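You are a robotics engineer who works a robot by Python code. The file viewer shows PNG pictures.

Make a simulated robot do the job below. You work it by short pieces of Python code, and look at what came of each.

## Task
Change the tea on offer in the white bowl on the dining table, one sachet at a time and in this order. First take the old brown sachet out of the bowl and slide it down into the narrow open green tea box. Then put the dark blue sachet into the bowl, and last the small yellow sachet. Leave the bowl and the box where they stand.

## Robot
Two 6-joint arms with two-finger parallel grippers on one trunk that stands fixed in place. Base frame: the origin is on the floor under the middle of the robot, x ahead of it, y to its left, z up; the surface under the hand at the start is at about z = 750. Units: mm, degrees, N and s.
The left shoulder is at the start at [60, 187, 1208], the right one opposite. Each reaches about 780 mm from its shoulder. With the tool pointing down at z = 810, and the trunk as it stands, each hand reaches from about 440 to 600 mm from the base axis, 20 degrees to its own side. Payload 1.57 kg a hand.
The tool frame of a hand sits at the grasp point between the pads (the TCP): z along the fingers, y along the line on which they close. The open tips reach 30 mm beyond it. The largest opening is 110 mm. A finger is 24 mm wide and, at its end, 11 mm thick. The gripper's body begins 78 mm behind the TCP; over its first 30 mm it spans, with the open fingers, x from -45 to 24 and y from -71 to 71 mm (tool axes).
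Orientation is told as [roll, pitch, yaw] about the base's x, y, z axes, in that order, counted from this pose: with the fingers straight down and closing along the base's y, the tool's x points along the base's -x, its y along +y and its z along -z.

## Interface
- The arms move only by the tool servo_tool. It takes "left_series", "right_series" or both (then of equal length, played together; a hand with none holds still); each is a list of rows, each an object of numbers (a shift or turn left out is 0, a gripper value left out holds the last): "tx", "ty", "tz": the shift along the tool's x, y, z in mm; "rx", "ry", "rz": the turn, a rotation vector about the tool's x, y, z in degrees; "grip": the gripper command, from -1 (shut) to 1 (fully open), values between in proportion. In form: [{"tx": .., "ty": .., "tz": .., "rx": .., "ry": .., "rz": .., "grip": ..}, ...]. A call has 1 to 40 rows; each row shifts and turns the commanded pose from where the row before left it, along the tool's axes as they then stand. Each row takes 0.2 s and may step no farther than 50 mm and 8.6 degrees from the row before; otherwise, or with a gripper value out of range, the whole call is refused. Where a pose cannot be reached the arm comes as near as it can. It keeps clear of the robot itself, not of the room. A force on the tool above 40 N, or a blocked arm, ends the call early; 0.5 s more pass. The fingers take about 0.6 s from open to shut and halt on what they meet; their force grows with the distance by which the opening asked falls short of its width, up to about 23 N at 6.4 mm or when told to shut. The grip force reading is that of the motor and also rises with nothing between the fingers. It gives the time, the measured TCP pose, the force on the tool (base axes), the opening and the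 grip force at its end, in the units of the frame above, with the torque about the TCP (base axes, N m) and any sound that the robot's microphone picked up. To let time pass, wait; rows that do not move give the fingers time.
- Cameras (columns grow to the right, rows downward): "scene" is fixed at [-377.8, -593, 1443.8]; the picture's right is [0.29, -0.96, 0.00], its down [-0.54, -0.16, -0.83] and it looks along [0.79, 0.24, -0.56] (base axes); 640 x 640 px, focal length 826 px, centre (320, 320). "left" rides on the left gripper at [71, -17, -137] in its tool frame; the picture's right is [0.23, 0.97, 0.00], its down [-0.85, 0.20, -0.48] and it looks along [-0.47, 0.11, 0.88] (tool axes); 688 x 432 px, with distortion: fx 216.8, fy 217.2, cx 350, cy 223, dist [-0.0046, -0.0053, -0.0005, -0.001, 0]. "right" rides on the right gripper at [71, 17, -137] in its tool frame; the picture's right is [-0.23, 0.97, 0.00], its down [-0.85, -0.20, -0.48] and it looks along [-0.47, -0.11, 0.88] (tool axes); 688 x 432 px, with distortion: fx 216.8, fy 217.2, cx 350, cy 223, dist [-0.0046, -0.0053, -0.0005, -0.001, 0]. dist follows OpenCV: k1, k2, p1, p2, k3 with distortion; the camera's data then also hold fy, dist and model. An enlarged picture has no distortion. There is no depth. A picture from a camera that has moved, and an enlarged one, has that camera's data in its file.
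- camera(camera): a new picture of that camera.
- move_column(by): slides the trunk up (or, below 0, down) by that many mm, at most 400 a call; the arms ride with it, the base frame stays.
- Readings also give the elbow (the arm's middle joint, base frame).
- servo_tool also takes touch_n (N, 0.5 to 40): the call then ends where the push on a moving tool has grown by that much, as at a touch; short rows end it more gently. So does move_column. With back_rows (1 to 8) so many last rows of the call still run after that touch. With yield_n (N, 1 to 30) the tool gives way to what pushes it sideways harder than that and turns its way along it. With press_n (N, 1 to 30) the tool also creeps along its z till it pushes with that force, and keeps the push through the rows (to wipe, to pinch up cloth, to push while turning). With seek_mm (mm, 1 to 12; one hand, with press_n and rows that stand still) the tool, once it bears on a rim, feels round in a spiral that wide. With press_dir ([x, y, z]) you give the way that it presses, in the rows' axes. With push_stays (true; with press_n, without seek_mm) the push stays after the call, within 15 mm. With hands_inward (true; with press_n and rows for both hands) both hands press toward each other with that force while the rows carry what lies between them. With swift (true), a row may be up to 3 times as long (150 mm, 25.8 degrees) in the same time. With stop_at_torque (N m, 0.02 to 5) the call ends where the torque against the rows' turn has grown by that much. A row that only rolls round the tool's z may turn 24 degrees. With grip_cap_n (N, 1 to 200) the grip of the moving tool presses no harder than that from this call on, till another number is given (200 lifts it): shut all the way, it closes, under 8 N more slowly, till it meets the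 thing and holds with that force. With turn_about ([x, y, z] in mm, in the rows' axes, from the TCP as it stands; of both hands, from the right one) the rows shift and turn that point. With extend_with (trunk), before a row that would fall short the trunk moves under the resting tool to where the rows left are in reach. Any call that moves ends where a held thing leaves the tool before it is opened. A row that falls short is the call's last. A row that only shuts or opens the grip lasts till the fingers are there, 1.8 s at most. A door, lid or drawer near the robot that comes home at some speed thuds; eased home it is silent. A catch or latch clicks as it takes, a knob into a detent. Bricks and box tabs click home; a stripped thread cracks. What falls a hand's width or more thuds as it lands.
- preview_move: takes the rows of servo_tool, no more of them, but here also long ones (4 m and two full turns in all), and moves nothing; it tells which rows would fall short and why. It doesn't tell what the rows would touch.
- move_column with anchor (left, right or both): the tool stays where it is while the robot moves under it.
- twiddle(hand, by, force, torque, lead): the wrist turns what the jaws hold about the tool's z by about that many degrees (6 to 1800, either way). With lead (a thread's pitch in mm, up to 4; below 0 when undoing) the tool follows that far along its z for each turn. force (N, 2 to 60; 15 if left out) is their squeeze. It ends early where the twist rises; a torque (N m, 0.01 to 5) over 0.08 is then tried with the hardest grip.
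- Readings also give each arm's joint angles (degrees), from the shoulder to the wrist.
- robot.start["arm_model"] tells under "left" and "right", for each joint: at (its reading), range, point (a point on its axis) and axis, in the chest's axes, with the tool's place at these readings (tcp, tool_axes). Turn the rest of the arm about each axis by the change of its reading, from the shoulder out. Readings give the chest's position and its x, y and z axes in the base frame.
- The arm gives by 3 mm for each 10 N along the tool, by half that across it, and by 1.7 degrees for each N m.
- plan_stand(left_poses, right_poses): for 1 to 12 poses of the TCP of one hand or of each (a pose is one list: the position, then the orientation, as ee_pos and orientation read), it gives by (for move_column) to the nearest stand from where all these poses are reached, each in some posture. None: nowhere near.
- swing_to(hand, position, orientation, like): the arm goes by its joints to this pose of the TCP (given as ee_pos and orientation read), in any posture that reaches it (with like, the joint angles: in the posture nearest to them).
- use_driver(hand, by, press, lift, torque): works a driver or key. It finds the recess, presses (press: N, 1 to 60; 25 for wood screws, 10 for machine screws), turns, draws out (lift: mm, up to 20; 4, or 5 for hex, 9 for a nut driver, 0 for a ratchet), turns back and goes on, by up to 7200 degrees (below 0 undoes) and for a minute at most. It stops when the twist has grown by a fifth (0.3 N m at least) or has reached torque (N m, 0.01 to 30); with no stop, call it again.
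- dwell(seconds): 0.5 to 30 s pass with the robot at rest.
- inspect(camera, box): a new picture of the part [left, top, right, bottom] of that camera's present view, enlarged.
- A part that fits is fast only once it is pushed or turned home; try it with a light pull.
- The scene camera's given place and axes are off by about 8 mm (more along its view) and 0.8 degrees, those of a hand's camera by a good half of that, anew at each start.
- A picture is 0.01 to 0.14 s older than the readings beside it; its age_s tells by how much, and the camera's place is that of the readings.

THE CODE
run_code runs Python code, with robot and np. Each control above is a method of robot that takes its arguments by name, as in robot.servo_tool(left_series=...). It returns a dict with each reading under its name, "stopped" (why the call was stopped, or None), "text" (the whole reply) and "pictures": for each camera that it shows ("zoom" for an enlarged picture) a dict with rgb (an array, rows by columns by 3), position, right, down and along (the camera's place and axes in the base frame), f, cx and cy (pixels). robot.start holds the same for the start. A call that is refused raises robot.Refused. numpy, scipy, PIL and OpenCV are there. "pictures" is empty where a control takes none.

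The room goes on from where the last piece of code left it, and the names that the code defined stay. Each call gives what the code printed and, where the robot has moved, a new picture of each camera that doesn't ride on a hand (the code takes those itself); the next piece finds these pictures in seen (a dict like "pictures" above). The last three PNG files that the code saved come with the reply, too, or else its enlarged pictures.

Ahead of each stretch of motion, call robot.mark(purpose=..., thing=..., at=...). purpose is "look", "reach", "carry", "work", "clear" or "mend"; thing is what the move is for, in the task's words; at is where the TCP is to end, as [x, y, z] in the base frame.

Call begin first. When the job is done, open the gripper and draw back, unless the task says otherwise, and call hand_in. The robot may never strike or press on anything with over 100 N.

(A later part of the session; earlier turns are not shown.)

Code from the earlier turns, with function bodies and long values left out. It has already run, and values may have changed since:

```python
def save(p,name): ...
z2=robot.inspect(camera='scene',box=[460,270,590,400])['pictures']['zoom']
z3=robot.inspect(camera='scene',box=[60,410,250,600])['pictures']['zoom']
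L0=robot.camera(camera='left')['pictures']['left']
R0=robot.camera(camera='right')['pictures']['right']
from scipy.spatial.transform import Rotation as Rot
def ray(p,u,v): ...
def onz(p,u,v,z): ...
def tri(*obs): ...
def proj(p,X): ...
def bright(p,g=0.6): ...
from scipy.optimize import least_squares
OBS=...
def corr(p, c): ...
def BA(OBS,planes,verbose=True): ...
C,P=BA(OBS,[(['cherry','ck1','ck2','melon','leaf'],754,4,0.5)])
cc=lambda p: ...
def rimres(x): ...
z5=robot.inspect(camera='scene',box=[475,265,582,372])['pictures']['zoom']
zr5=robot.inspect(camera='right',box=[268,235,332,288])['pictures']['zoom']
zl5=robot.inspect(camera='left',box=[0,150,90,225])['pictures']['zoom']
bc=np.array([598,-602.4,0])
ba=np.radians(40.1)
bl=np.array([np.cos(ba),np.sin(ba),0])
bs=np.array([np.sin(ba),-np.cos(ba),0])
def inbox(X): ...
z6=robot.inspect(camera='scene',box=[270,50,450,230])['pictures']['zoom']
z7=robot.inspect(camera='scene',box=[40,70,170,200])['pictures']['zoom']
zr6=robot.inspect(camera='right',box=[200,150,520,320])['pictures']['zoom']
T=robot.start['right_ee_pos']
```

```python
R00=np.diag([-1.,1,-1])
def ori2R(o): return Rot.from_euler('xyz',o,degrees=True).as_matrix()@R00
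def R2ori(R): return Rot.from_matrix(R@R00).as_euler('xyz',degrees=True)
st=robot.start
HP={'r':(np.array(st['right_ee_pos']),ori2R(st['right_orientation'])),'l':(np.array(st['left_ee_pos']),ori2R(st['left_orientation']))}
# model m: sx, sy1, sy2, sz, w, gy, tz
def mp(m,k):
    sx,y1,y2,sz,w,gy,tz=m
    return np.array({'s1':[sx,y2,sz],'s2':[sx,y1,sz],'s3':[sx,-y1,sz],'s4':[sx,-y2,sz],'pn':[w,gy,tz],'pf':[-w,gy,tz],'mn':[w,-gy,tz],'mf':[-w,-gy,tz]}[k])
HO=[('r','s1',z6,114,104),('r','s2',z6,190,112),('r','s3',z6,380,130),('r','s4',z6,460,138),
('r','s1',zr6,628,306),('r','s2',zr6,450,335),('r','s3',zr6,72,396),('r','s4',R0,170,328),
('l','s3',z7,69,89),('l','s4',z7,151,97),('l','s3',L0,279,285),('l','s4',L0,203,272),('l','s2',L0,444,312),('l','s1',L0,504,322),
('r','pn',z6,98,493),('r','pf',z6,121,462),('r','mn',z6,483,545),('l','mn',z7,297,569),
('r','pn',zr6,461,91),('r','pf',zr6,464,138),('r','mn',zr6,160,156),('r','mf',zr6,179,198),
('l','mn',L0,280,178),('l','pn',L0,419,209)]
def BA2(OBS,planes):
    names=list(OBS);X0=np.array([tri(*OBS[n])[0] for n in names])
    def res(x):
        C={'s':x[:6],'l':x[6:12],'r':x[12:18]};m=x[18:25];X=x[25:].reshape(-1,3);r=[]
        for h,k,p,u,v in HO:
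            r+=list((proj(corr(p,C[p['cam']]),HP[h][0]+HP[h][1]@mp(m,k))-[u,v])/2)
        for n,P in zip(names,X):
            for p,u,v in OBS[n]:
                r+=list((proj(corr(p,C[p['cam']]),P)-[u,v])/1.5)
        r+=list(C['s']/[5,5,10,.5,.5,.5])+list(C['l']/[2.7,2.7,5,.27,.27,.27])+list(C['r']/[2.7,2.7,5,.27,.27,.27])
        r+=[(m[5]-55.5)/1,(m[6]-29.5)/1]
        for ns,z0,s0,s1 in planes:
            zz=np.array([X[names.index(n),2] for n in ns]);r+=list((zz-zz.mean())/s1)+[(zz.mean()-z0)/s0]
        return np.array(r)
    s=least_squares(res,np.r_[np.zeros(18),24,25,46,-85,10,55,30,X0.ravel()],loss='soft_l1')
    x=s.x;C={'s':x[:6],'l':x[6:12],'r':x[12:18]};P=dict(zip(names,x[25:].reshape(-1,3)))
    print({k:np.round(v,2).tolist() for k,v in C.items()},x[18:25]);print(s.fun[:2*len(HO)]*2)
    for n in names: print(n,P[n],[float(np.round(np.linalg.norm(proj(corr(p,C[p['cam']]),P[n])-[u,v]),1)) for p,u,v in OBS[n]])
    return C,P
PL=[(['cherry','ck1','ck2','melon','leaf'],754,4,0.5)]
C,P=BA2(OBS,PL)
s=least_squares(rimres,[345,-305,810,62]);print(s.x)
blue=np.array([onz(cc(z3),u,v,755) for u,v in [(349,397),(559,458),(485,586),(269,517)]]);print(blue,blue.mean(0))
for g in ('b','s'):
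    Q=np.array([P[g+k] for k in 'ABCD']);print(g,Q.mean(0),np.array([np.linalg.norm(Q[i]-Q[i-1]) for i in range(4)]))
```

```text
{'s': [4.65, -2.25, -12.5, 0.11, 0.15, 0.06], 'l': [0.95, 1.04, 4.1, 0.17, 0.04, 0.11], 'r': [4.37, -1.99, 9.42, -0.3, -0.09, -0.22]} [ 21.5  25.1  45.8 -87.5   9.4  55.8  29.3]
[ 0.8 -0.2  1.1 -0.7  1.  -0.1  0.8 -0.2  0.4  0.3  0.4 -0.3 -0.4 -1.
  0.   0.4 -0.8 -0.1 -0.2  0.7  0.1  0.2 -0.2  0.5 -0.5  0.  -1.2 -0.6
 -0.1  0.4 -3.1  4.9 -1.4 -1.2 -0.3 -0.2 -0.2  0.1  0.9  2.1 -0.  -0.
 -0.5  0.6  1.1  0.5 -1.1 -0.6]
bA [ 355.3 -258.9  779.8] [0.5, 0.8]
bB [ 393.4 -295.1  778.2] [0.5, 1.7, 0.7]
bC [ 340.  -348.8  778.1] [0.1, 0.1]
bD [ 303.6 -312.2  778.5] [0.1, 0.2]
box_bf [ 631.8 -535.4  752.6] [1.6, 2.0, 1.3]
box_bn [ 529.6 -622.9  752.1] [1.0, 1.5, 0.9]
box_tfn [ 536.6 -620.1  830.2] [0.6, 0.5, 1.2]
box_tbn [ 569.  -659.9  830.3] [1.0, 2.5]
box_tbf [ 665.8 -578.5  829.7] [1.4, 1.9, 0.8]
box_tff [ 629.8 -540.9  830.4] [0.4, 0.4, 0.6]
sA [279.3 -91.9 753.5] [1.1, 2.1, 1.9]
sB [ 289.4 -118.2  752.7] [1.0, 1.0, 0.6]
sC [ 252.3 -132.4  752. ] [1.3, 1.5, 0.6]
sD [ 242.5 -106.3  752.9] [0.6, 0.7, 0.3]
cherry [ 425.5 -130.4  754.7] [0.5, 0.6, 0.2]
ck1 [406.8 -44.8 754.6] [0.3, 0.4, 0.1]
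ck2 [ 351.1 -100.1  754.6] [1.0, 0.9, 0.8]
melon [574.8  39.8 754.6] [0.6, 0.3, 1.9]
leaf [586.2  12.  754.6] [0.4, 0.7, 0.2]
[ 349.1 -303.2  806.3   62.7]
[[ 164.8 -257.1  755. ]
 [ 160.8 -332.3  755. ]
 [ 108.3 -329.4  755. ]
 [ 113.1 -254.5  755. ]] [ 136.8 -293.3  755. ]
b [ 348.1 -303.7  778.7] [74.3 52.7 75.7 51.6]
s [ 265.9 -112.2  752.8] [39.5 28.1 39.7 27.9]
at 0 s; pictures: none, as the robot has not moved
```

```python
AM=robot.start['arm_model']
def fk(q,hand='right',chest=(1.6,-1.2,1208.1),full=False):
    m=AM[hand];R=np.eye(3);t=np.zeros(3);pts=[]
    for i in range(7):
        a=np.array(m['axis'][i]);p=np.array(m['point'][i]);pts.append(R@p+t)
        if np.linalg.norm(a)<.5: continue
        Ri=Rot.from_rotvec(a/np.linalg.norm(a)*(q[i]-m['at'][i]),degrees=True).as_matrix()
        t=R@(p-Ri@p)+t;R=R@Ri
    CA=np.array(st['chest axes']).T
    T=CA@(R@np.array(m['tcp'])+t)+chest;RR=CA@R@np.array(m['tool_axes']).T
    return (T,RR,np.array(pts)@CA.T+chest) if full else (T,RR)
def ik(T,R,q0=None,hand='right',dz=0):
    m=AM[hand];idx=[0,1,3,4,5,6];q0=np.array(m['at'] if q0 is None else q0,float);rg=np.array(m['range'])[idx]
    def f(x):
        q=np.zeros(7);q[idx]=x;t,r=fk(q,hand,(1.6,-1.2,1208.1+dz))
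        return np.r_[t-T,3*Rot.from_matrix(r@R.T).as_rotvec(degrees=True)]
    s=least_squares(f,np.clip(q0[idx],rg[:,0]+.01,rg[:,1]-.01),bounds=(rg[:,0],rg[:,1]));q=np.zeros(7);q[idx]=s.x
    return q,round(float(np.linalg.norm(s.fun)),1)
def YT(yaw,tilt): # tilt>0: fingers point towards the yaw direction
    return ori2R([0,-tilt,yaw])
print(fk(AM['right']['at']))
bc=np.array([600.3,-599.9,0])
def frombox(l,s_,z): return bc+bl*l+bs*s_+[0,0,z]
poses={'brown':(np.array([348,-303.5,804]),YT(45.5,0)),'brown10':(np.array([352,-299.5,805]),YT(45.5,-10)),
'box42':(frombox(15,-15,843),YT(-50,42)),'box48':(frombox(15,-17,841),YT(-50,48)),'box55':(frombox(15,-20,841),YT(-50,55)),'prebox48':(frombox(15,10,900),YT(-50,48)),
'blue86':(np.array([137,-293,781]),YT(86.5,0)),'blue-93':(np.array([137,-293,781]),YT(-93.5,0)),'blueup':(np.array([137,-293,860]),YT(-93.5,0)),
'sugar':(np.array([266,-112,781]),YT(21,0)),'sugarup':(np.array([266,-112,860]),YT(21,0))}
for k,(T,R) in poses.items():
    print(k,*[(dz,)+ik(T,R,dz=dz) for dz in (0,-60,-120)])
for k,(T,R) in poses.items():
    print(k,robot.plan_stand(right_poses=[list(map(float,np.r_[T,R2ori(R)]))])['text'])
```

```text
(array([ 355.5, -412.7, 1124. ]), array([[-1., -0.,  0.],
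       [-0.,  1., -0.],
       [-0., -0., -1.]]))
brown (0, array([ 22.1,  65.2,   0. , 114. ,   0.1,   0.8, -67.6]), 0.0) (-60, array([ 22.1,  53.2,   0. , 120.3,   0. ,   6.5, -67.6]), 0.0) (-120, array([ 22.1,  41.2,   0. , 123.9,  -0. ,  14.9, -67.6]), 0.0)
brown10 (0, array([ 14.4,  66.5,   0. , 108.2, -40.3,  13.4, -20. ]), 0.0) (-60, array([ 14.4,  54.9,   0. , 114.6, -29.5,  17.8, -31.2]), 0.0) (-120, array([ 14.4,  43.6,   0. , 118.2, -21. ,  24.8, -40.3]), 0.0)
box42 (0, array([ 31.5, 103.4,   0. ,  14.2, -30.4,  24.4,  41.9]), 2.8) (-60, array([ 31.5,  84.9,   0. ,  40.2, -41.2,  18.9,  53.6]), 0.0) (-120, array([ 31.5,  74.3,   0. ,  49.1, -38. ,  20.2,  50.3]), 0.0)
box48 (0, array([ 30.7,  97.3,   0. ,  32.5, 104.8, -14.7, -92.1]), 0.0) (-60, array([ 30.7,  82.7,   0. ,  50.6, -88.5,  14.2, 101.7]), 0.0) (-120, array([ 30.7,  72.2,   0. ,  58.9, -80.2,  14.4,  93.1]), 0.0)
box55 (0, array([ 29.8,  96.1,   0. ,  42. ,  56.2, -19.9, -42.6]), 0.0) (-60, array([ 29.8,  82.4,   0. ,  58. ,  51.1, -21.3, -37.2]), 0.0) (-120, array([ 29.8,  71.7,   0. ,  66.8,  55.3, -20.1, -41.7]), 0.0)
prebox48 (0, array([ 31.7,  94.4,   0. ,  24.2, -43. ,  20. ,  53.7]), 0.0) (-60, array([ 31.7,  80. ,   0. ,  41.4, -49. ,  18. ,  60. ]), 0.0) (-120, array([ 31.7,  71. ,   0. ,  46.7, -41.5,  20.7,  52.1]), 0.0)
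blue86 (0, array([  54.1,   80.3,    0. ,  145.3,   -0. ,  -45.7, -140.6]), 0.0) (-60, array([  54.1,   63.6,    0. ,  147. ,   -0. ,  -24. , -140.6]), 25.7) (-120, array([  54.1,   46.2,    0. ,  147. ,   -0.1,   -1.4, -140.5]), 43.7)
blue-93 (0, array([ 54.1,  80.3,   0. , 145.4,  -0. , -45.7,  39.4]), 0.0) (-60, array([ 54.2,  63.6,   0. , 147. ,  -0. , -24. ,  39.4]), 25.7) (-120, array([ 54.2,  46.2,   0. , 147. ,  -0.2,  -1.4,  39.5]), 43.7)
blueup (0, array([ 54.2,  58.1,   0. , 147. ,  -0. , -16.5,  39.4]), 32.7) (-60, array([ 54.2,  40.7,   0. , 147. ,   0.1,   5.1,  39.3]), 47.2) (-120, array([ 54.2,  22.8,   0. , 147. ,   0. ,  23.9,  39.3]), 51.2)
sugar (0, array([-20. ,  71. ,   0. , 130.8,  -0. , -21.8,  -1. ]), 0.0) (-60, array([-20. ,  57.4,   0. , 139.2,  -0. , -16.6,  -1. ]), 0.0) (-120, array([-20. ,  42.2,   0. , 144.9,  -0. ,  -7.1,  -1. ]), 0.0)
sugarup (0, array([-20. ,  52.7,   0. , 141.4,  -0. , -14.1,  -1. ]), 0.0) (-60, array([-20. ,  37.2,   0. , 146. ,  -0. ,  -3.2,  -1. ]), 0.0) (-120, array([-20. ,  21.4,   0. , 146.9,  -0. ,  11.7,  -1. ]), 0.0)
brown by: 0.0
brown10 by: 0.0
box42 by: -200.0
box48 by: -200.0
box55 by: -200.0
prebox48 by: None
blue86 by: 0.0
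blue-93 by: 0.0
blueup by: 100.0
sugar by: -100.0
sugarup by: -100.0
at 0 s; pictures: scene
```

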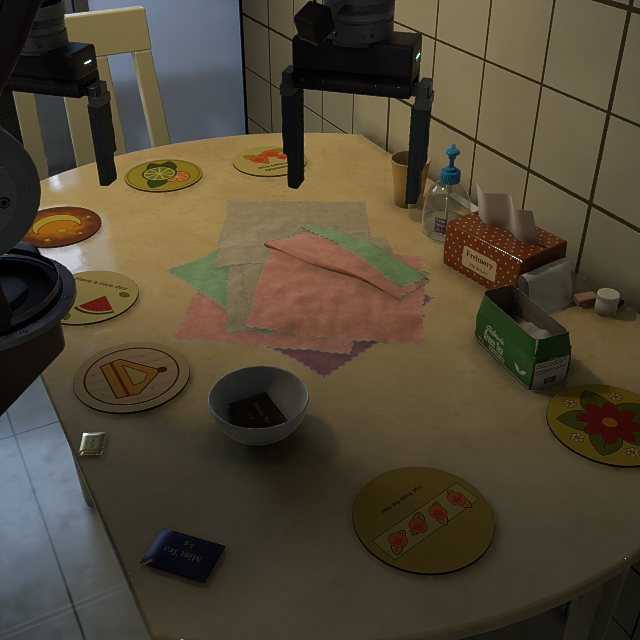

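```python
from scipy.interpolate import PchipInterpolator
def rows_from(T0,R0_,seq,grips=None):
    rows=[];T,R=np.array(T0,float),R0_
    for i,(T1,R1) in enumerate(seq):
        d=R.T@(T1-T);rv=Rot.from_matrix(R.T@R1).as_rotvec(degrees=True)
        r=dict(zip(('tx','ty','tz','rx','ry','rz'),map(float,np.r_[d,rv])))
        if grips is not None and grips[i] is not None: r['grip']=float(grips[i])
        rows.append(r);T,R=T1,R1
    return rows
def curve(W,step=35,ang=7,n=None,ease=0.5):
    # W rows: x,y,z,roll,pitch,yaw ; smooth path through the waypoints
    W=np.array(W,float)
    def cost(a,b): return max(np.linalg.norm(b[:3]-a[:3])/step,np.degrees(Rot.from_matrix(ori2R(a[3:]).T@ori2R(b[3:])).magnitude())/ang,1e-6)
    u=np.r_[0,np.cumsum([cost(a,b) for a,b in zip(W,W[1:])])]
    f=PchipInterpolator(u,W);uu=np.linspace(0,u[-1],300);D=f(uu)
    c=np.r_[0,np.cumsum([cost(a,b) for a,b in zip(D,D[1:])])]
    n=n or max(2,int(np.ceil(c[-1]+1.5)))
    w=np.ones(n)
    if n>3: w[[0,-1]]=ease;w[[1,-2]]=(1+ease)/2
    s_=np.cumsum(w)/w.sum()*c[-1]
    return [(v[:3],ori2R(v[3:])) for v in f(np.interp(s_,c,uu))]
G=lambda mm: mm/55-1
cur=robot.start
def pose(r=None):
    r=r or cur;return np.array(r['right_ee_pos'],float),ori2R(r['right_orientation'])
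def here(): return np.r_[cur['right_ee_pos'],cur['right_orientation']]
s1=curve([here(),[348,-303.5,880,0,0,45.5],[348,-303.5,804,0,0,45.5]],n=8)
s2=curve([[348,-303.5,804,0,0,45.5],[350,-306,870,0,0,43],[470,-450,925,0,-22,-10],np.r_[frombox(15,5,895),0,-48,-50],np.r_[frombox(15,-17,841),0,-48,-50]])
print(len(s2))
print(robot.preview_move(right_series=rows_from(*pose(),s1+s2))['text'])
for dz in (0,-80):
    q=None
    for T,R in s1[-2:]+s2:
        q,e=ik(T,R,q,dz=dz);print(dz,T,q,e)
```

```text
21
right hand would fall short: row 24, 25, 26, 27, 28, 29 (row 24: the arm can't take that pose from this posture; short by 9.0 mm and 2.0 degrees; another posture of the arm reaches the last pose; with extend_with the robot looks for a place from which the rows are in reach)
0 [ 348.  -303.5  832.6] [ 22.1  59.5   0.  117.3   0.    3.2 -67.6] 0.0
0 [ 348.  -303.5  804. ] [ 22.1  65.2   0.  114.    0.1   0.8 -67.6] 0.0
0 [ 348.1 -303.6  820.8] [ 22.1  61.9   0.  116.    0.    2.2 -67.3] 0.0
0 [ 348.7 -304.4  846. ] [ 22.2  56.8   0.  118.5   0.    4.7 -66.7] 0.0
0 [ 352.3 -308.8  878.2] [ 22.8  50.6   0.  120.    1.4   9.3 -65.5] 0.0
0 [ 364.  -323.5  893.7] [ 25.6  48.5   0.  117.8   8.8  12.8 -69. ] 0.0
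0 [ 376.9 -339.6  902.8] [ 28.4  47.9   0.  114.9  14.8  15.2 -71.2] 0.0
0 [ 390.4 -356.2  909.5] [ 30.9  47.9   0.  112.   20.1  16.8 -72.3] 0.0
0 [ 404.4 -373.3  914.7] [ 33.   48.3   0.  109.   24.8  17.8 -72.5] 0.0
0 [ 418.7 -390.6  918.7] [ 34.7  49.1   0.  106.2  29.4  18.  -72.2] 0.0
0 [ 433.5 -408.2  921.7] [ 36.1  50.1   0.  103.3  33.9  17.6 -71.6] 0.0
0 [ 448.8 -426.1  923.9] [ 37.1  51.4   0.  100.4  38.4  16.6 -70.8] 0.0
0 [ 464.9 -444.3  924.9] [ 37.6  53.    0.   97.4  43.1  15.  -69.9] 0.0
0 [ 482.4 -463.3  924.8] [ 37.8  55.1   0.   93.9  48.2  12.8 -69.3] 0.0
0 [ 501.5 -482.9  923.8] [ 37.6  57.7   0.   89.8  53.9  10.1 -69.3] 0.0
0 [ 521.4 -503.   922.2] [ 37.   60.8   0.   84.9  59.3   6.9 -68.9] 0.0
0 [ 542.  -523.4  920. ] [ 36.1  64.5   0.   79.   59.5   3.3 -63.5] 0.0
0 [ 563.  -543.9  916.9] [  35.    69.1    0.    71.3  127.6   -1.4 -126.2] 0.0
0 [ 584.3 -564.6  912.5] [ 33.6  75.1   0.   61.  106.2  -6.1 -99.9] 0.0
0 [ 605.9 -585.4  905. ] [  32.1   84.2    0.    44.5  117.5  -12.7 -107.1] 0.0
0 [ 612.1 -590.5  879.1] [  31.3   94.5    0.    29.1  125.3  -16.9 -113.7] 0.0
0 [ 605.9 -583.1  855.9] [  31.    96.4    0.    30.6  114.6  -15.5 -102.4] 0.0
0 [ 600.8 -577.2  841. ] [ 30.7  97.3   0.   32.5 104.8 -14.7 -92.1] 0.0
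-80 [ 348.  -303.5  832.6] [ 22.1  43.5   0.  123.4  -0.   13.1 -67.6] 0.0
-80 [ 348.  -303.5  804. ] [ 22.1  49.2   0.  121.8  -0.    9.  -67.6] 0.0
-80 [ 348.1 -303.6  820.8] [ 22.1  45.8   0.  122.8  -0.   11.4 -67.3] 0.0
-80 [ 348.7 -304.4  846. ] [ 22.2  40.9   0.  123.7  -0.   15.4 -66.7] 0.0
-80 [ 352.3 -308.8  878.2] [ 22.8  35.2   0.  123.1   0.6  21.6 -64.7] 0.0
-80 [ 364.  -323.5  893.7] [ 25.6  33.9   0.  119.8   4.5  25.3 -64.6] 0.0
-80 [ 376.9 -339.6  902.8] [ 28.4  33.9   0.  116.4   8.4  27.4 -64.3] 0.0
-80 [ 390.4 -356.2  909.5] [ 30.9  34.5   0.  113.1  11.9  28.6 -63.5] 0.0
-80 [ 404.4 -373.3  914.7] [ 33.   35.4   0.  109.9  15.3  29.1 -62.2] 0.0
-80 [ 418.7 -390.6  918.7] [ 34.8  36.5   0.  106.9  18.3  28.9 -60.3] 0.0
-80 [ 433.5 -408.2  921.7] [ 36.1  37.9   0.  104.1  21.2  27.9 -57.9] 0.0
-80 [ 448.8 -426.1  923.9] [ 37.1  39.4   0.  101.3  23.7  26.3 -55. ] 0.0
-80 [ 464.9 -444.3  924.9] [ 37.6  41.2   0.   98.5  25.8  24.  -51.6] 0.0
-80 [ 482.4 -463.3  924.8] [ 37.8  43.4   0.   95.3  27.3  21.1 -47.5] 0.0
-80 [ 501.5 -482.9  923.8] [ 37.6  46.1   0.   91.7  27.8  17.6 -42.5] 0.0
-80 [ 521.4 -503.   922.2] [ 37.   49.2   0.   87.5  25.5  13.9 -34.7] 0.0
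-80 [ 542.  -523.4  920. ] [ 36.1  52.9   0.   82.3  16.1  10.3 -19.9] 0.0
-80 [ 563.  -543.9  916.9] [35.  57.4  0.  75.9 -7.8  8.1  9.1] 0.0
-80 [ 584.3 -564.6  912.5] [ 33.6  63.    0.   67.3 -37.9   9.5  43.9] 0.0
-80 [ 605.9 -585.4  905. ] [ 32.1  70.6   0.   55.  -51.4  14.4  61.4] 0.0
-80 [ 612.1 -590.5  879.1] [ 31.3  77.    0.   48.4 -60.   15.9  71.8] 0.0
-80 [ 605.9 -583.1  855.9] [ 31.   78.2   0.   51.6 -75.4  14.5  87.9] 0.0
-80 [ 600.8 -577.2  841. ] [ 30.7  79.    0.   54.  -87.3  14.2 100.4] 0.0
at 0 s; pictures: scene
```

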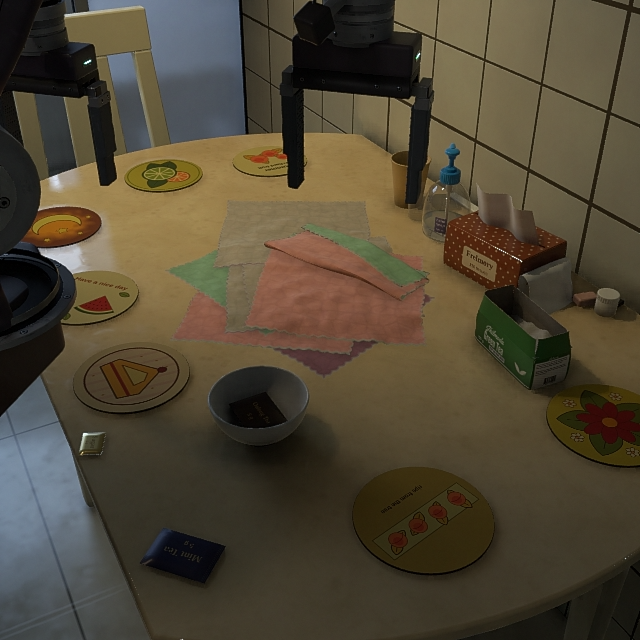

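```python
def show(r):
    global cur;cur=r
    print('t',r['t'],'stopped',r['stopped'],'pos',r['right_ee_pos'],'ori',r['right_orientation'],'F',r['right_ft_force'],'w',r['right_gripper_width'],'gf',r['right_grip_force'],'q',r['right_joint angles'],'chest',r['chest position'])
    for l in r['text'].splitlines():
        if 'sound' in l.lower() or 'hear' in l.lower(): print(l)
    return r
def go(seq,grips=None,check=True,frm=None,**kw):
    rows=rows_from(*(frm or pose()),seq,grips)
    if check:
        t=robot.preview_move(right_series=rows)['text']
        if 'would fall short' in t: print('PREVIEW:',t);raise RuntimeError('short')
    return show(robot.servo_tool(right_series=rows,**kw))
robot.mark(purpose='reach',thing='old brown sachet',at=[348,-303.5,803])
show(robot.move_column(by=-100))
s1=curve([here(),[350,-325,925,0,0,35],[348.3,-303.5,858,0,0,45.5]])
go(s1,[G(w) for w in np.interp(np.arange(len(s1)),[0,len(s1)-3],[100,60])])
R1=robot.camera(camera='right')['pictures']['right'];R1['cam']='r';save(bright(R1),'a.png')
```

```text
t 1.8 stopped None pos [356.3, -414.7, 1023.7] ori [0.1, 0.1, -0.1] F [-0.6, 0.9, -0.2] w 109.9 gf 0.0 q [37.4, 21.7, 0.0, 97.7, 0.0, 60.6, -37.4] chest [1.1, -2.0, 1107.9]
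t 4.7 stopped None pos [348.0, -302.8, 858.2] ori [0.0, 0.1, 45.8] F [-0.7, 0.8, 1.0] w 60.3 gf 0.1 q [21.7, 34.1, 0.0, 125.1, 0.0, 20.6, -67.4] chest [1.4, -1.9, 1107.9]
at 5 s; pictures: scene, a.png
```

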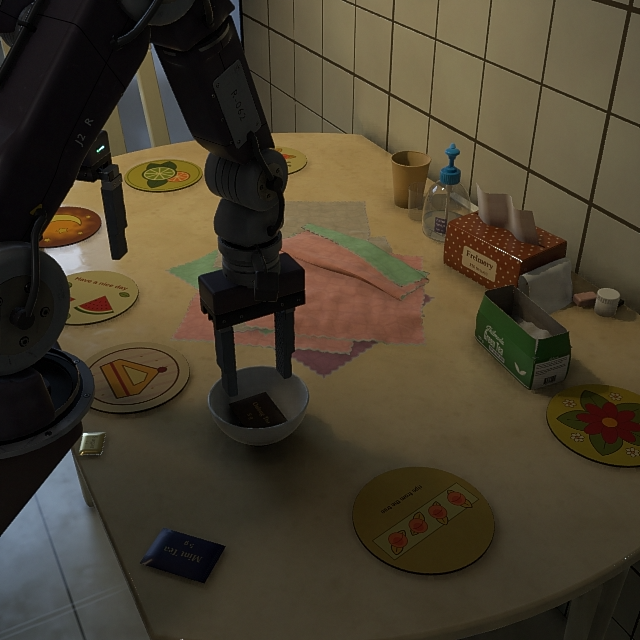

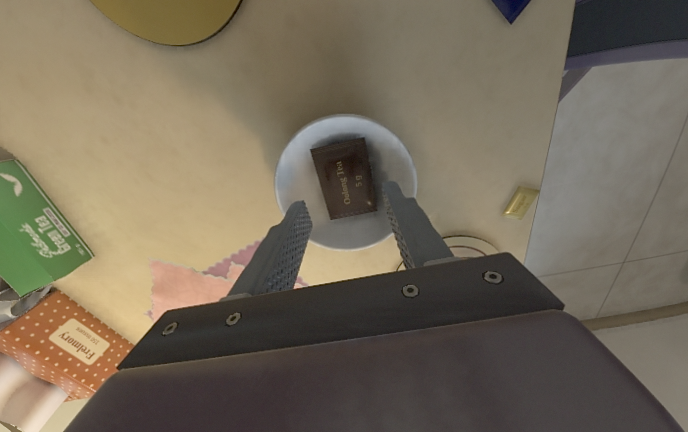

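```python
def insp(cam,box,name=None,g=0.5):
    z=robot.inspect(camera={'s':'scene','r':'right','l':'left'}[cam],box=box)['pictures']['zoom'];z['cam']=cam
    if name: save(bright(z,g),name)
    return z
zr7=insp('r',[280,125,420,230],'a.png')
zr8=insp('r',[485,175,555,230],'b.png')
zr9=insp('r',[0,140,130,310],'c.png')
for k in 'ABCD': print(k,proj(cc(zr7),P['b'+k]),proj(cc(zr8),P['s'+k]))
for k in P:
    if k.startswith('box'): print(k,proj(cc(zr9),P[k]))
print(proj(cc(R1),blue[1]))
```

```text
A [459.1 355.8] [360.9 365.9]
B [261.3 395.6] [193.5 330.6]
C [174.  104.6] [338.   88.2]
D [400.9  53.1] [515.5 129.4]
box_bf [392.3 292.6]
box_bn [177.   51.4]
box_tfn [-158.4  128.1]
box_tbn [-296.2  145.1]
box_tbf [ 91.3 410.7]
box_tff [186.8 396.4]
[450.7 -58.5]
at 5 s; pictures: a.png, b.png, c.png
```

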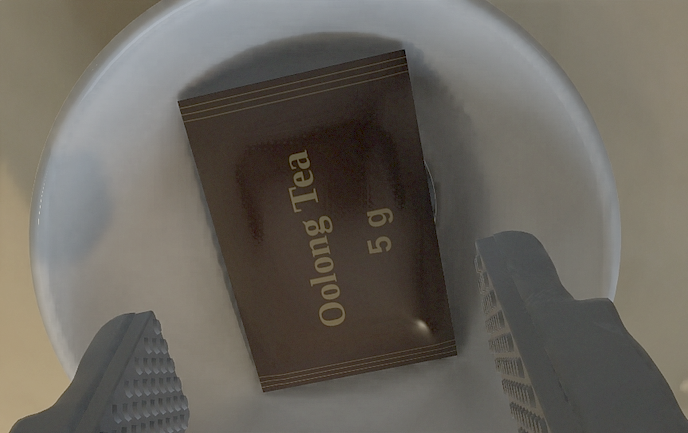

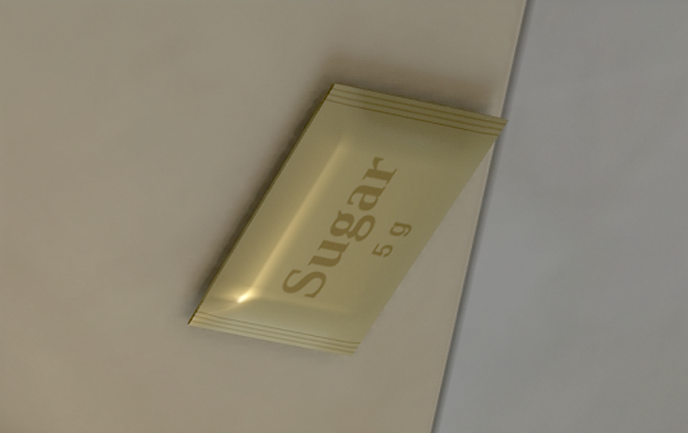

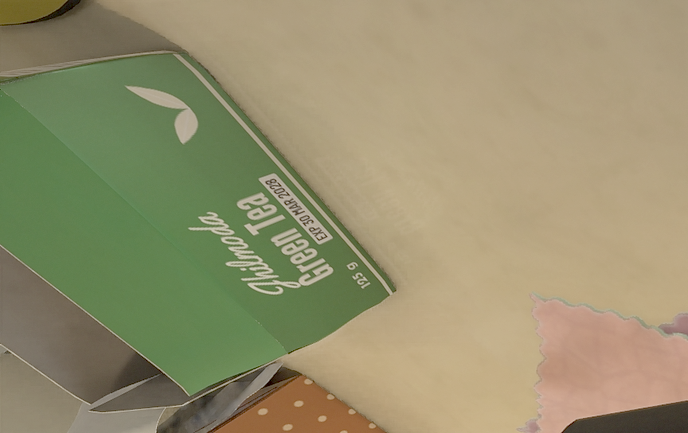

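```python
for k,uv in zip('ABCD',[(456.5,354),(262.5,392),(177,100.5),(404.5,49)]): OBS['b'+k].append((zr7,)+uv)
for k,uv in zip('ABCD',[(354,355),(188,324),(333,83),(508,120)]): OBS['s'+k].append((zr8,)+uv)
OBS['box_bf'].append((zr9,396,293));OBS['box_bn'].append((zr9,181,51));OBS['box_tff'].append((zr9,190,395));OBS['box_tbf'].append((zr9,89,410))
C,P=BA2(OBS,PL)
s=least_squares(rimres,[345,-305,810,62]);print(s.x);bowl=s.x
for g in ('b','s'):
    Q=np.array([P[g+k] for k in 'ABCD']);print(g,Q.mean(0),np.array([np.linalg.norm(Q[i]-Q[i-1]) for i in range(4)]),np.array([np.degrees(np.arctan2(*(Q[i]-Q[i-1])[1::-1])) for i in range(4)]))
Q=np.array([P[k] for k in ('box_tfn','box_tbn','box_tbf','box_tff')]);print(Q.mean(0))
```

```text
{'s': [2.53, -2.14, -15.71, 0.09, 0.31, 0.03], 'l': [1.2, 0.97, 3.54, 0.04, -0.04, 0.23], 'r': [4.51, -1.85, 8.81, -0.31, -0.26, -0.13]} [ 21.7  25.1  45.8 -88.1   9.4  55.9  29.3]
[ 1.1 -0.2  1.1 -0.7  0.4  0.2 -0.2  0.1  0.7 -0.4  0.5 -0.9  0.1 -1.4
  0.6  0.2 -0.  -2.   0.5 -1.1 -0.2  0.4 -0.5  0.9 -0.5 -0.1 -1.3 -0.8
 -0.7  0.4 -3.9  5.  -2.9 -0.9  0.3 -1.1  0.4 -0.4  1.7  1.6  1.4 -0.
  0.9  0.5  1.   0.4 -1.2 -1.1]
bA [ 356.  -259.2  778.3] [0.1, 1.2, 0.9]
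bB [ 393.6 -295.7  777.1] [0.6, 2.0, 0.6, 0.8]
bC [ 339.7 -349.3  776.7] [1.5, 0.9, 1.2]
bD [ 303.1 -312.4  777.2] [2.1, 1.1, 1.9]
box_bf [ 633.  -537.3  751.6] [1.4, 2.3, 1.7, 1.8]
box_bn [ 529.9 -625.   751.4] [0.5, 1.2, 0.4, 0.4]
box_tfn [ 536.5 -622.1  830. ] [1.0, 0.9, 1.3]
box_tbn [ 569.3 -662.1  830.1] [1.1, 3.4]
box_tbf [ 664.9 -580.6  830.8] [0.4, 4.4, 0.6, 1.3]
box_tff [ 630.1 -542.8  830.3] [0.6, 0.5, 0.4, 0.7]
sA [279.5 -91.6 751. ] [2.4, 1.5, 2.3, 1.9]
sB [ 289.7 -118.   750.8] [1.5, 0.3, 0.6, 0.4]
sC [ 252.5 -132.2  750.3] [1.1, 2.0, 0.7, 0.1]
sD [ 242.6 -106.1  750.7] [1.1, 2.5, 0.4, 1.6]
cherry [ 426.5 -130.4  752.9] [0.7, 0.7, 0.3]
ck1 [408.  -44.6 752.8] [0.3, 0.4, 0.1]
ck2 [351.9 -99.9 752.8] [1.2, 1.0, 0.9]
melon [576.7  40.  752.7] [0.3, 0.6, 2.0]
leaf [588.2  12.1 752.8] [0.3, 1.1, 0.7]
[ 349.3 -303.8  805.3   62.9]
b [ 348.1 -304.1  777.3] [75.  52.4 76.  51.9] [  45.2  -44.2 -135.2  134.8]
s [ 266.1 -112.   750.7] [39.6 28.3 39.8 28. ] [  21.4  -68.8 -159.1  110.8]
[ 600.2 -601.9  830.3]
at 5 s; pictures: none, as the robot has not moved
```

```python
r=go(curve([here(),[348.1,-304.0,830,0,0,45.2],[348.1,-304.0,802.3,0,0,45.2]],n=7),touch_n=2.5)
print(r['text'])
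a=insp('r',[270,115,430,245],'a.png');b=insp('s',[195,330,325,460],'b.png')
```

```text
t 7.7 stopped stopped in row 7 (right hand): the force on the tool changed by as much as was asked; the commanded pose now lies on the row's line, as far along as the tool got pos [347.5, -301.6, 804.8] ori [0.1, 0.0, 45.2] F [-2.1, -0.8, 1.1] w 60.1 gf 0.0 q [21.9, 44.7, 0.0, 123.5, 0.1, 11.9, -67.1] chest [1.2, -1.8, 1107.8]
t: 7.7
left_ee_pos: [405.5, -43.0, 971.0]
left_orientation: [0.1, 0.1, 0.0]
left_ft_force: [-0.3, 0.1, -0.2]
left_moment: [0.01, -0.03, 0.0]
left_gripper_width: 109.8
left_grip_force: 0.1
left_joint angles: [-33.6, 33.8, 0.0, 90.3, 0.0, 56.0, 33.6]
left_elbow: [214.5, 84.4, 1326.0]
right_ee_pos: [347.5, -301.6, 804.8]
right_orientation: [0.1, 0.0, 45.2]
right_ft_force: [-2.1, -0.8, 1.1]
right_moment: [-0.06, 0.0, 0.01]
right_gripper_width: 60.1
right_grip_force: 0.0
right_joint angles: [21.9, 44.7, 0.0, 123.5, 0.1, 11.9, -67.1]
right_elbow: [267.0, -270.1, 1289.3]
right joints allow a turn about the tool's z of: [240.0, -100.0]
trunk travel left (down, up): [-636.0, 354.0]
chest position: [1.2, -1.8, 1107.8]
chest axes: [[1.0, -0.0001, -0.001], [0.0001, 1.0, 0.001], [0.001, -0.001, 1.0]]
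stopped in row 7 (right hand): the force on the tool changed by as much as was asked; the commanded pose now lies on the row's line, as far along as the tool got
at 8 s; pictures: scene, a.png, b.png
```

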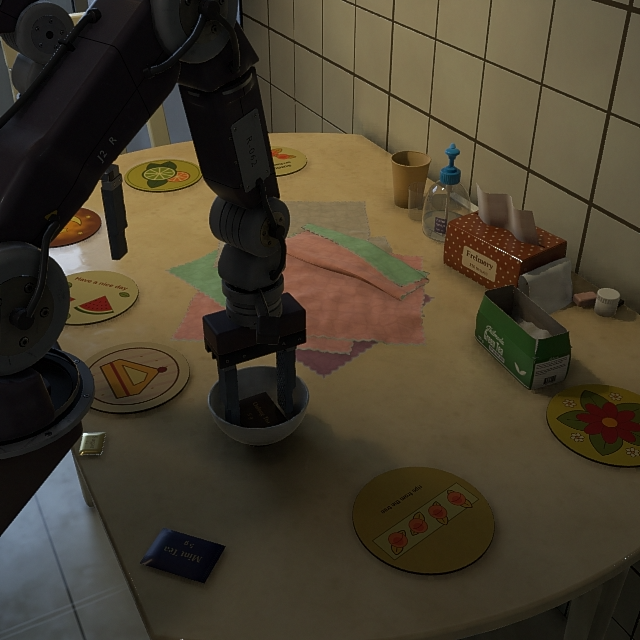

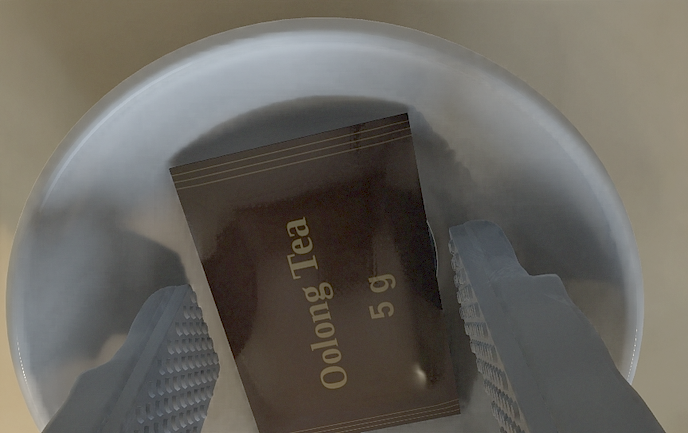

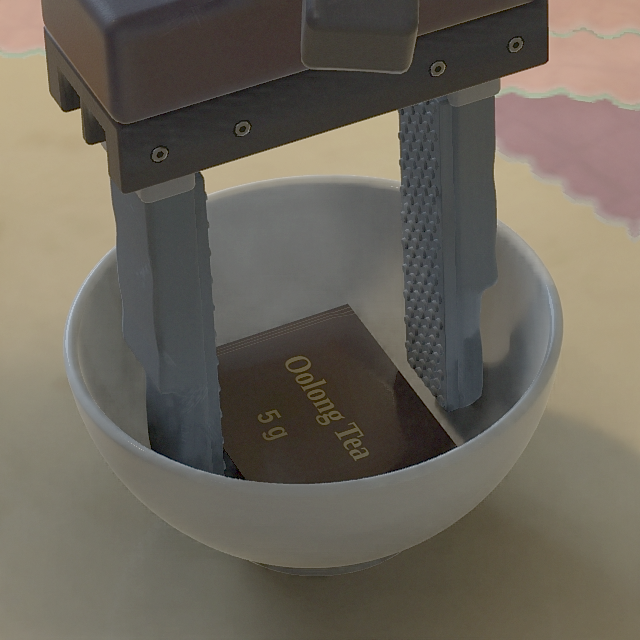

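```python
Rg=ori2R([0,0,45.2])
r=go([(np.array([348.1,-304,804.8]),Rg),(np.array([348.1,-304,804]),Rg),(np.array([348.1,-304,802.6]),Rg)],[G(56.5),None,None],touch_n=4,grip_cap_n=9)
r=show(robot.servo_tool(right_series=[{'grip':-1}],grip_cap_n=9))
a=insp('r',[270,115,430,245],'a.png');b=insp('s',[195,330,325,460],'b.png')
```

```text
t 8.7 stopped None pos [347.2, -305.7, 804.8] ori [0.1, 0.0, 45.2] F [-0.4, 2.1, 1.2] w 56.2 gf 0.1 q [22.4, 44.9, 0.0, 123.1, 0.2, 11.9, -67.8] chest [0.5, -0.9, 1107.2]
t 9.6 stopped None pos [347.6, -304.9, 802.8] ori [-0.2, 0.2, 45.0] F [-0.4, -1.5, 1.0] w 51.1 gf 8.2 q [22.1, 45.0, 0.0, 123.3, -1.4, 11.4, -65.7] chest [0.4, -1.4, 1107.2]
at 10 s; pictures: scene, a.png, b.png
```

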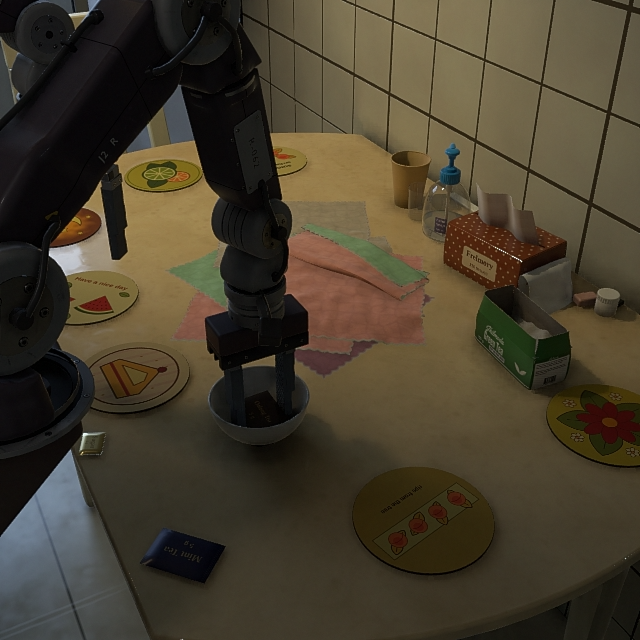

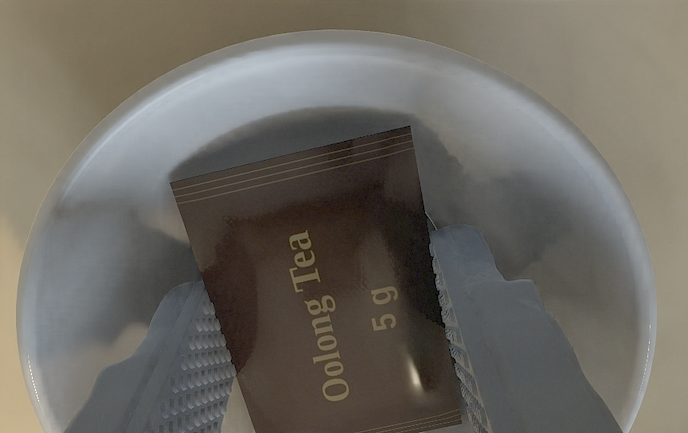

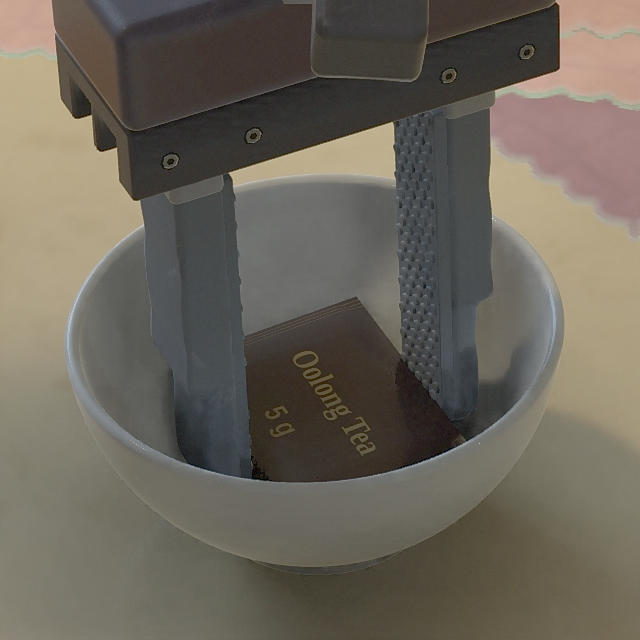

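```python
bc=np.array([600.2,-601.9,0])
robot.mark(purpose='carry',thing='old brown sachet',at=list(map(float,frombox(14,-10,839))))
s2=curve([here(),[348,-305,850,0,0,44.5],[380,-345,895,0,-3,28],[470,-450,915,0,-20,-14],np.r_[frombox(14,-35,905),0,-42,-44],np.r_[frombox(14,5,892),0,-49,-49.9]])
q=cur['right_joint angles']
for T,R in s2:
    q,e=ik(T,R,q,dz=-100);print(T,q,e)
r=go(s2)
print(inbox(cur['right_ee_pos']))
R2=robot.camera(camera='right')['pictures']['right'];R2['cam']='r';save(bright(R2),'c.png')
zr10=insp('r',[240,70,460,250],'a.png');z10=insp('s',[450,200,610,400],'b.png')
```

```text
[ 347.6 -304.9  819.8] [ 22.2  42.1   0.  123.7  -0.8  14.2 -66.3] 0.0
[ 347.9 -305.   845.4] [ 22.3  37.1   0.  124.3  -0.1  18.6 -66.8] 0.0
[ 356.7 -315.8  873.7] [ 24.   33.1   0.  121.6   1.7  25.  -65.4] 0.0
[ 369.8 -332.4  888.2] [ 26.4  32.6   0.  117.1   3.4  29.4 -62.4] 0.0
[ 383.1 -348.8  896.4] [ 28.5  33.3   0.  112.8   5.2  32.1 -59.3] 0.0
[ 395.9 -364.4  901.6] [ 30.5  34.3   0.  109.2   7.3  33.4 -56.4] 0.0
[ 408.3 -379.3  906. ] [ 32.2  35.2   0.  106.2   9.6  33.7 -53.4] 0.0
[ 420.7 -394.2  909.5] [ 33.7  36.2   0.  103.7  11.8  33.2 -50.3] 0.0
[ 433.6 -409.3  912.2] [ 34.9  37.2   0.  101.5  14.   31.8 -47. ] 0.0
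[ 447.5 -425.1  914. ] [ 35.8  38.4   0.   99.4  15.9  29.7 -43.4] 0.0
[ 462.8 -442.1  914.9] [ 36.3  39.9   0.   97.   17.2  27.1 -39.1] 0.0
[ 480.4 -460.8  914.9] [ 36.5  42.1   0.   93.9  17.3  24.2 -33.7] 0.0
[ 500.8 -480.8  914.1] [ 36.3  44.9   0.   89.9  15.7  21.  -26.6] 0.0
[ 523.1 -501.8  912.7] [ 35.7  48.4   0.   85.   11.   17.8 -16.5] 0.0
[ 546.1 -523.5  910.7] [34.9 52.6  0.  79.1  1.3 14.9 -1.7] 0.0
[ 568.9 -545.7  908. ] [ 33.9  57.4   0.   72.1 -15.1  13.3  19.2] 0.0
[ 590.3 -568.2  904.6] [ 32.9  63.2   0.   63.6 -34.9  13.8  42.7] 0.0
[ 604.8 -585.3  897.8] [ 32.2  68.6   0.   56.1 -48.8  15.   58.8] 0.0
[ 614.1 -596.7  892. ] [ 31.8  73.    0.   49.8 -55.5  16.6  66.5] 0.0
t 14.6 stopped None pos [614.3, -597.3, 893.2] ori [0.6, -48.9, -50.4] F [0.9, -0.7, -0.6] w 51.1 gf 8.8 q [31.9, 71.9, 0.0, 51.6, -57.0, 15.8, 68.3] chest [1.9, -2.1, 1108.2]
[ 13.7   5.6 893.2]
at 15 s; pictures: scene, c.png, a.png, b.png
```

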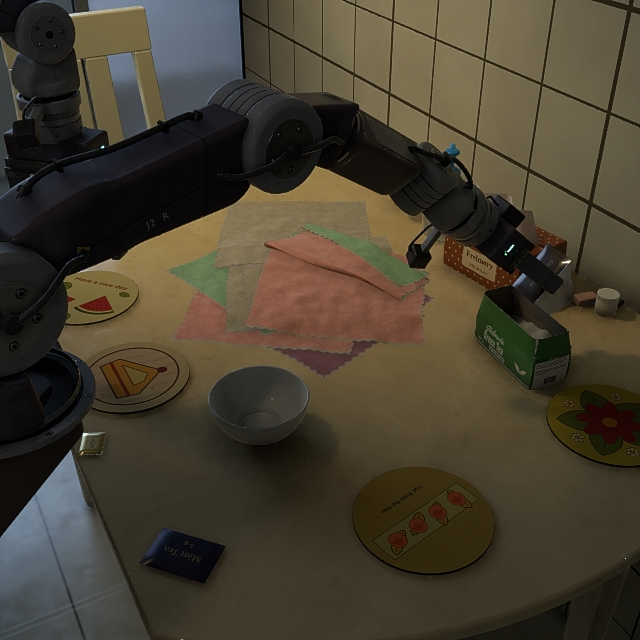

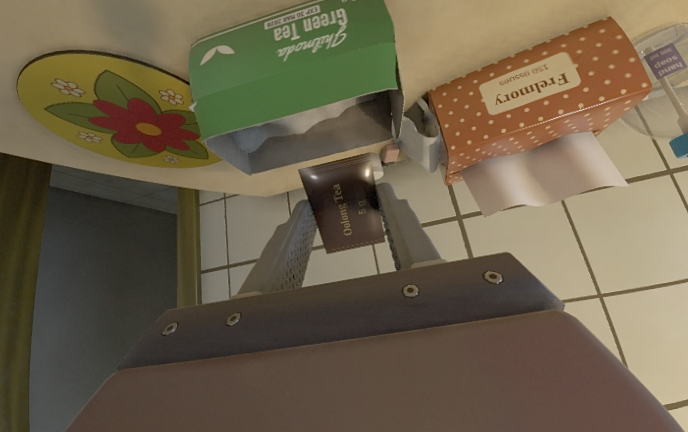

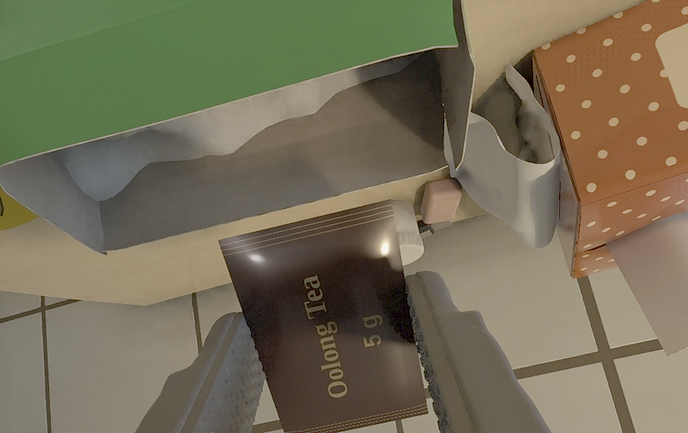

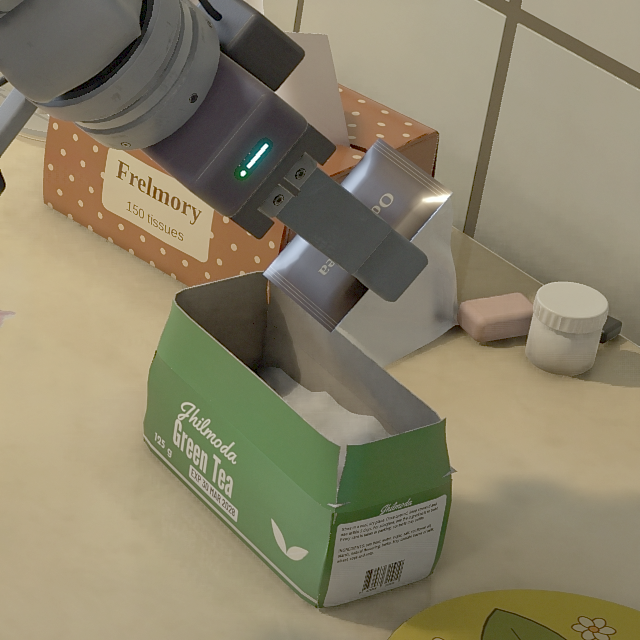

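```python
zr11=insp('r',[180,50,420,200],'a.png')
T,R=pose()
for k,a,b in (('A',(427,413),(380,138)),('C',(218,239),(331,332)),('D',(391,199),(263,274)),('B',(285,438),(452,191))):
    X,e=tri((cc(zr10),)+a,(cc(z10),)+b);print(k,inbox(X),R.T@(X-T),e)
for k in P:
    if k.startswith('box'): print(k,proj(cc(zr11),P[k]),proj(cc(zr10),P[k]))
```

```text
A [ 39.6  54.4 905. ] [-40.9  25.9  29.2] [0.3 0.3]
C [-11.3   2.4 848.2] [ 35.9 -25.3  27.1] [0.3 0.3]
D [ 41.3   4.7 847.1] [35.5 27.2 29.7] [0.2 0.2]
B [-12.5  52.2 905.3] [-39.9 -26.1  27.1] [0.8 0.8]
box_bf [ 562.2 -183.3] [ 406.3 -206. ]
box_bn [30.4 -3.2] [-42.8 -54. ]
box_tfn [ 69.6 269.2] [ -9.7 176.1]
box_tbn [204.5 363.8] [104.3 255.9]
box_tbf [613.9 263.1] [449.9 170.9]
box_tff [613.5 119.9] [449.6  50. ]
at 15 s; pictures: a.png
```

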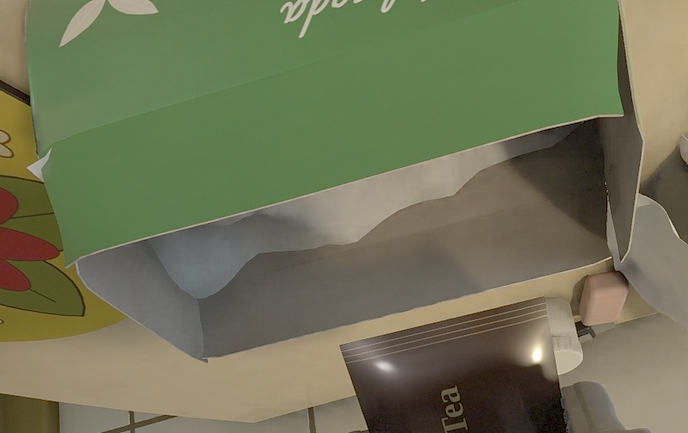

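```python
OBS['box_tfn'].append((zr11,66,267));OBS['box_tbn'].append((zr11,205,361));OBS['box_tff'].append((zr11,623,116));OBS['box_tbf'].append((zr11,618,270))
for k in ('box_tfn','box_tbn','box_tff','box_tbf'):
    X,e=tri(*[(cc(p),u,v) for p,u,v in OBS[k]]);print(k,inbox(X),e)
print('near rim hand',np.array([inbox(onz(cc(zr11),u,v,830.3)) for u,v in [(150,237),(300,197),(450,154),(560,123)]]))
print('far rim hand',np.array([inbox(onz(cc(zr11),u,v,830.3)) for u,v in [(300,337),(400,313),(500,290),(590,266)]]))
print('near rim scene',np.array([inbox(onz(cc(z5),u,v,830.3)) for u,v in [(100,217),(200,305),(300,393)]]))
print('far rim scene',np.array([inbox(onz(cc(z5),u,v,830.3)) for u,v in [(300,178),(400,260),(500,345)]]))
X,e=tri((cc(z5),428,390),(cc(zr11),355,243));print(inbox(X),e)
X,e=tri((cc(z5),340,343),(cc(zr11),455,195));print(inbox(X),e)
def clear(s_,z,t):
    t=np.radians(t);ez=np.array([np.sin(t),-np.cos(t)]);ex=np.array([-np.cos(t),-np.sin(t)]);T=np.array([s_,z])
    lead=T+35.7*ex+27.5*ez
    return 'lead',lead,'finger-near rim',round((np.array([-27,830.3])-T)@ex-12,1),'underside-far rim',round((np.array([27,830.3])-T)@ez-27.5-4,1)
for a in [(-10,841,49),(-12,840,49),(-10,838,49),(-10,836,49),(-8,836,49)]: print(a,clear(*a))
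```

```text
box_tfn [-61.9 -25.9 830. ] [0.5 0.3 0.4 0.4]
box_tbn [-62.7  25.8 829.6] [0.9 1.2 0.7]
box_tff [ 61.4 -25.9 830.2] [0.4 0.6 0.3 0.3 1.5]
box_tbf [ 63.6  25.5 830.8] [0.3 1.6 0.6 0.3 2. ]
near rim hand [[-39.4 -28.8 830.3]
 [ -5.2 -28.4 830.3]
 [ 27.5 -28.8 830.3]
 [ 50.1 -29.  830.3]]
far rim hand [[-30.3  24.1 830.3]
 [  0.6  24.5 830.3]
 [ 30.4  25.5 830.3]
 [ 56.5  24.6 830.3]]
near rim scene [[ 39.4 -28.2 830.3]
 [ -1.  -28.  830.3]
 [-39.4 -27.8 830.3]]
far rim scene [[ 35.1  24.9 830.3]
 [ -3.7  25.2 830.3]
 [-41.5  24.7 830.3]]
[-12.1  33.1 797.1] [0.1 0.1]
[ 22.2  34.4 788.6] [0. 0.]
(-10, 841, 49) ('lead', array([-12.7, 796. ]), 'finger-near rim', np.float64(7.2), 'underside-far rim', np.float64(3.4))
(-12, 840, 49) ('lead', array([-14.7, 795. ]), 'finger-near rim', np.float64(5.2), 'underside-far rim', np.float64(4.3))
(-10, 838, 49) ('lead', array([-12.7, 793. ]), 'finger-near rim', np.float64(5.0), 'underside-far rim', np.float64(1.5))
(-10, 836, 49) ('lead', array([-12.7, 791. ]), 'finger-near rim', np.float64(3.5), 'underside-far rim', np.float64(0.2))
(-8, 836, 49) ('lead', array([-10.7, 791. ]), 'finger-near rim', np.float64(4.8), 'underside-far rim', np.float64(-1.3))
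at 15 s; pictures: none, as the robot has not moved
```

```python
robot.mark(purpose='carry',thing='old brown sachet',at=list(map(float,frombox(11,-14.5,839))))
o=[0,-49,-49.9]
r=go(curve([here(),np.r_[frombox(11.5,-9,866),o],np.r_[frombox(11,-14.5,839),o]],n=9),frm=s2[-1],touch_n=2.0)
print(inbox(cur['right_ee_pos']))
zr12=insp('r',[170,90,470,300],'a.png');z11=insp('s',[460,265,590,395],'b.png')
```

```text
t 17.6 stopped None pos [599.8, -584.4, 839.8] ori [0.7, -49.0, -50.4] F [-0.5, 0.2, -0.8] w 51.1 gf 8.8 q [31.5, 75.2, 0.0, 57.9, -93.2, 13.5, 105.8] chest [1.9, -2.1, 1108.2]
[ 11.  -13.6 839.8]
at 18 s; pictures: scene, a.png, b.png
```

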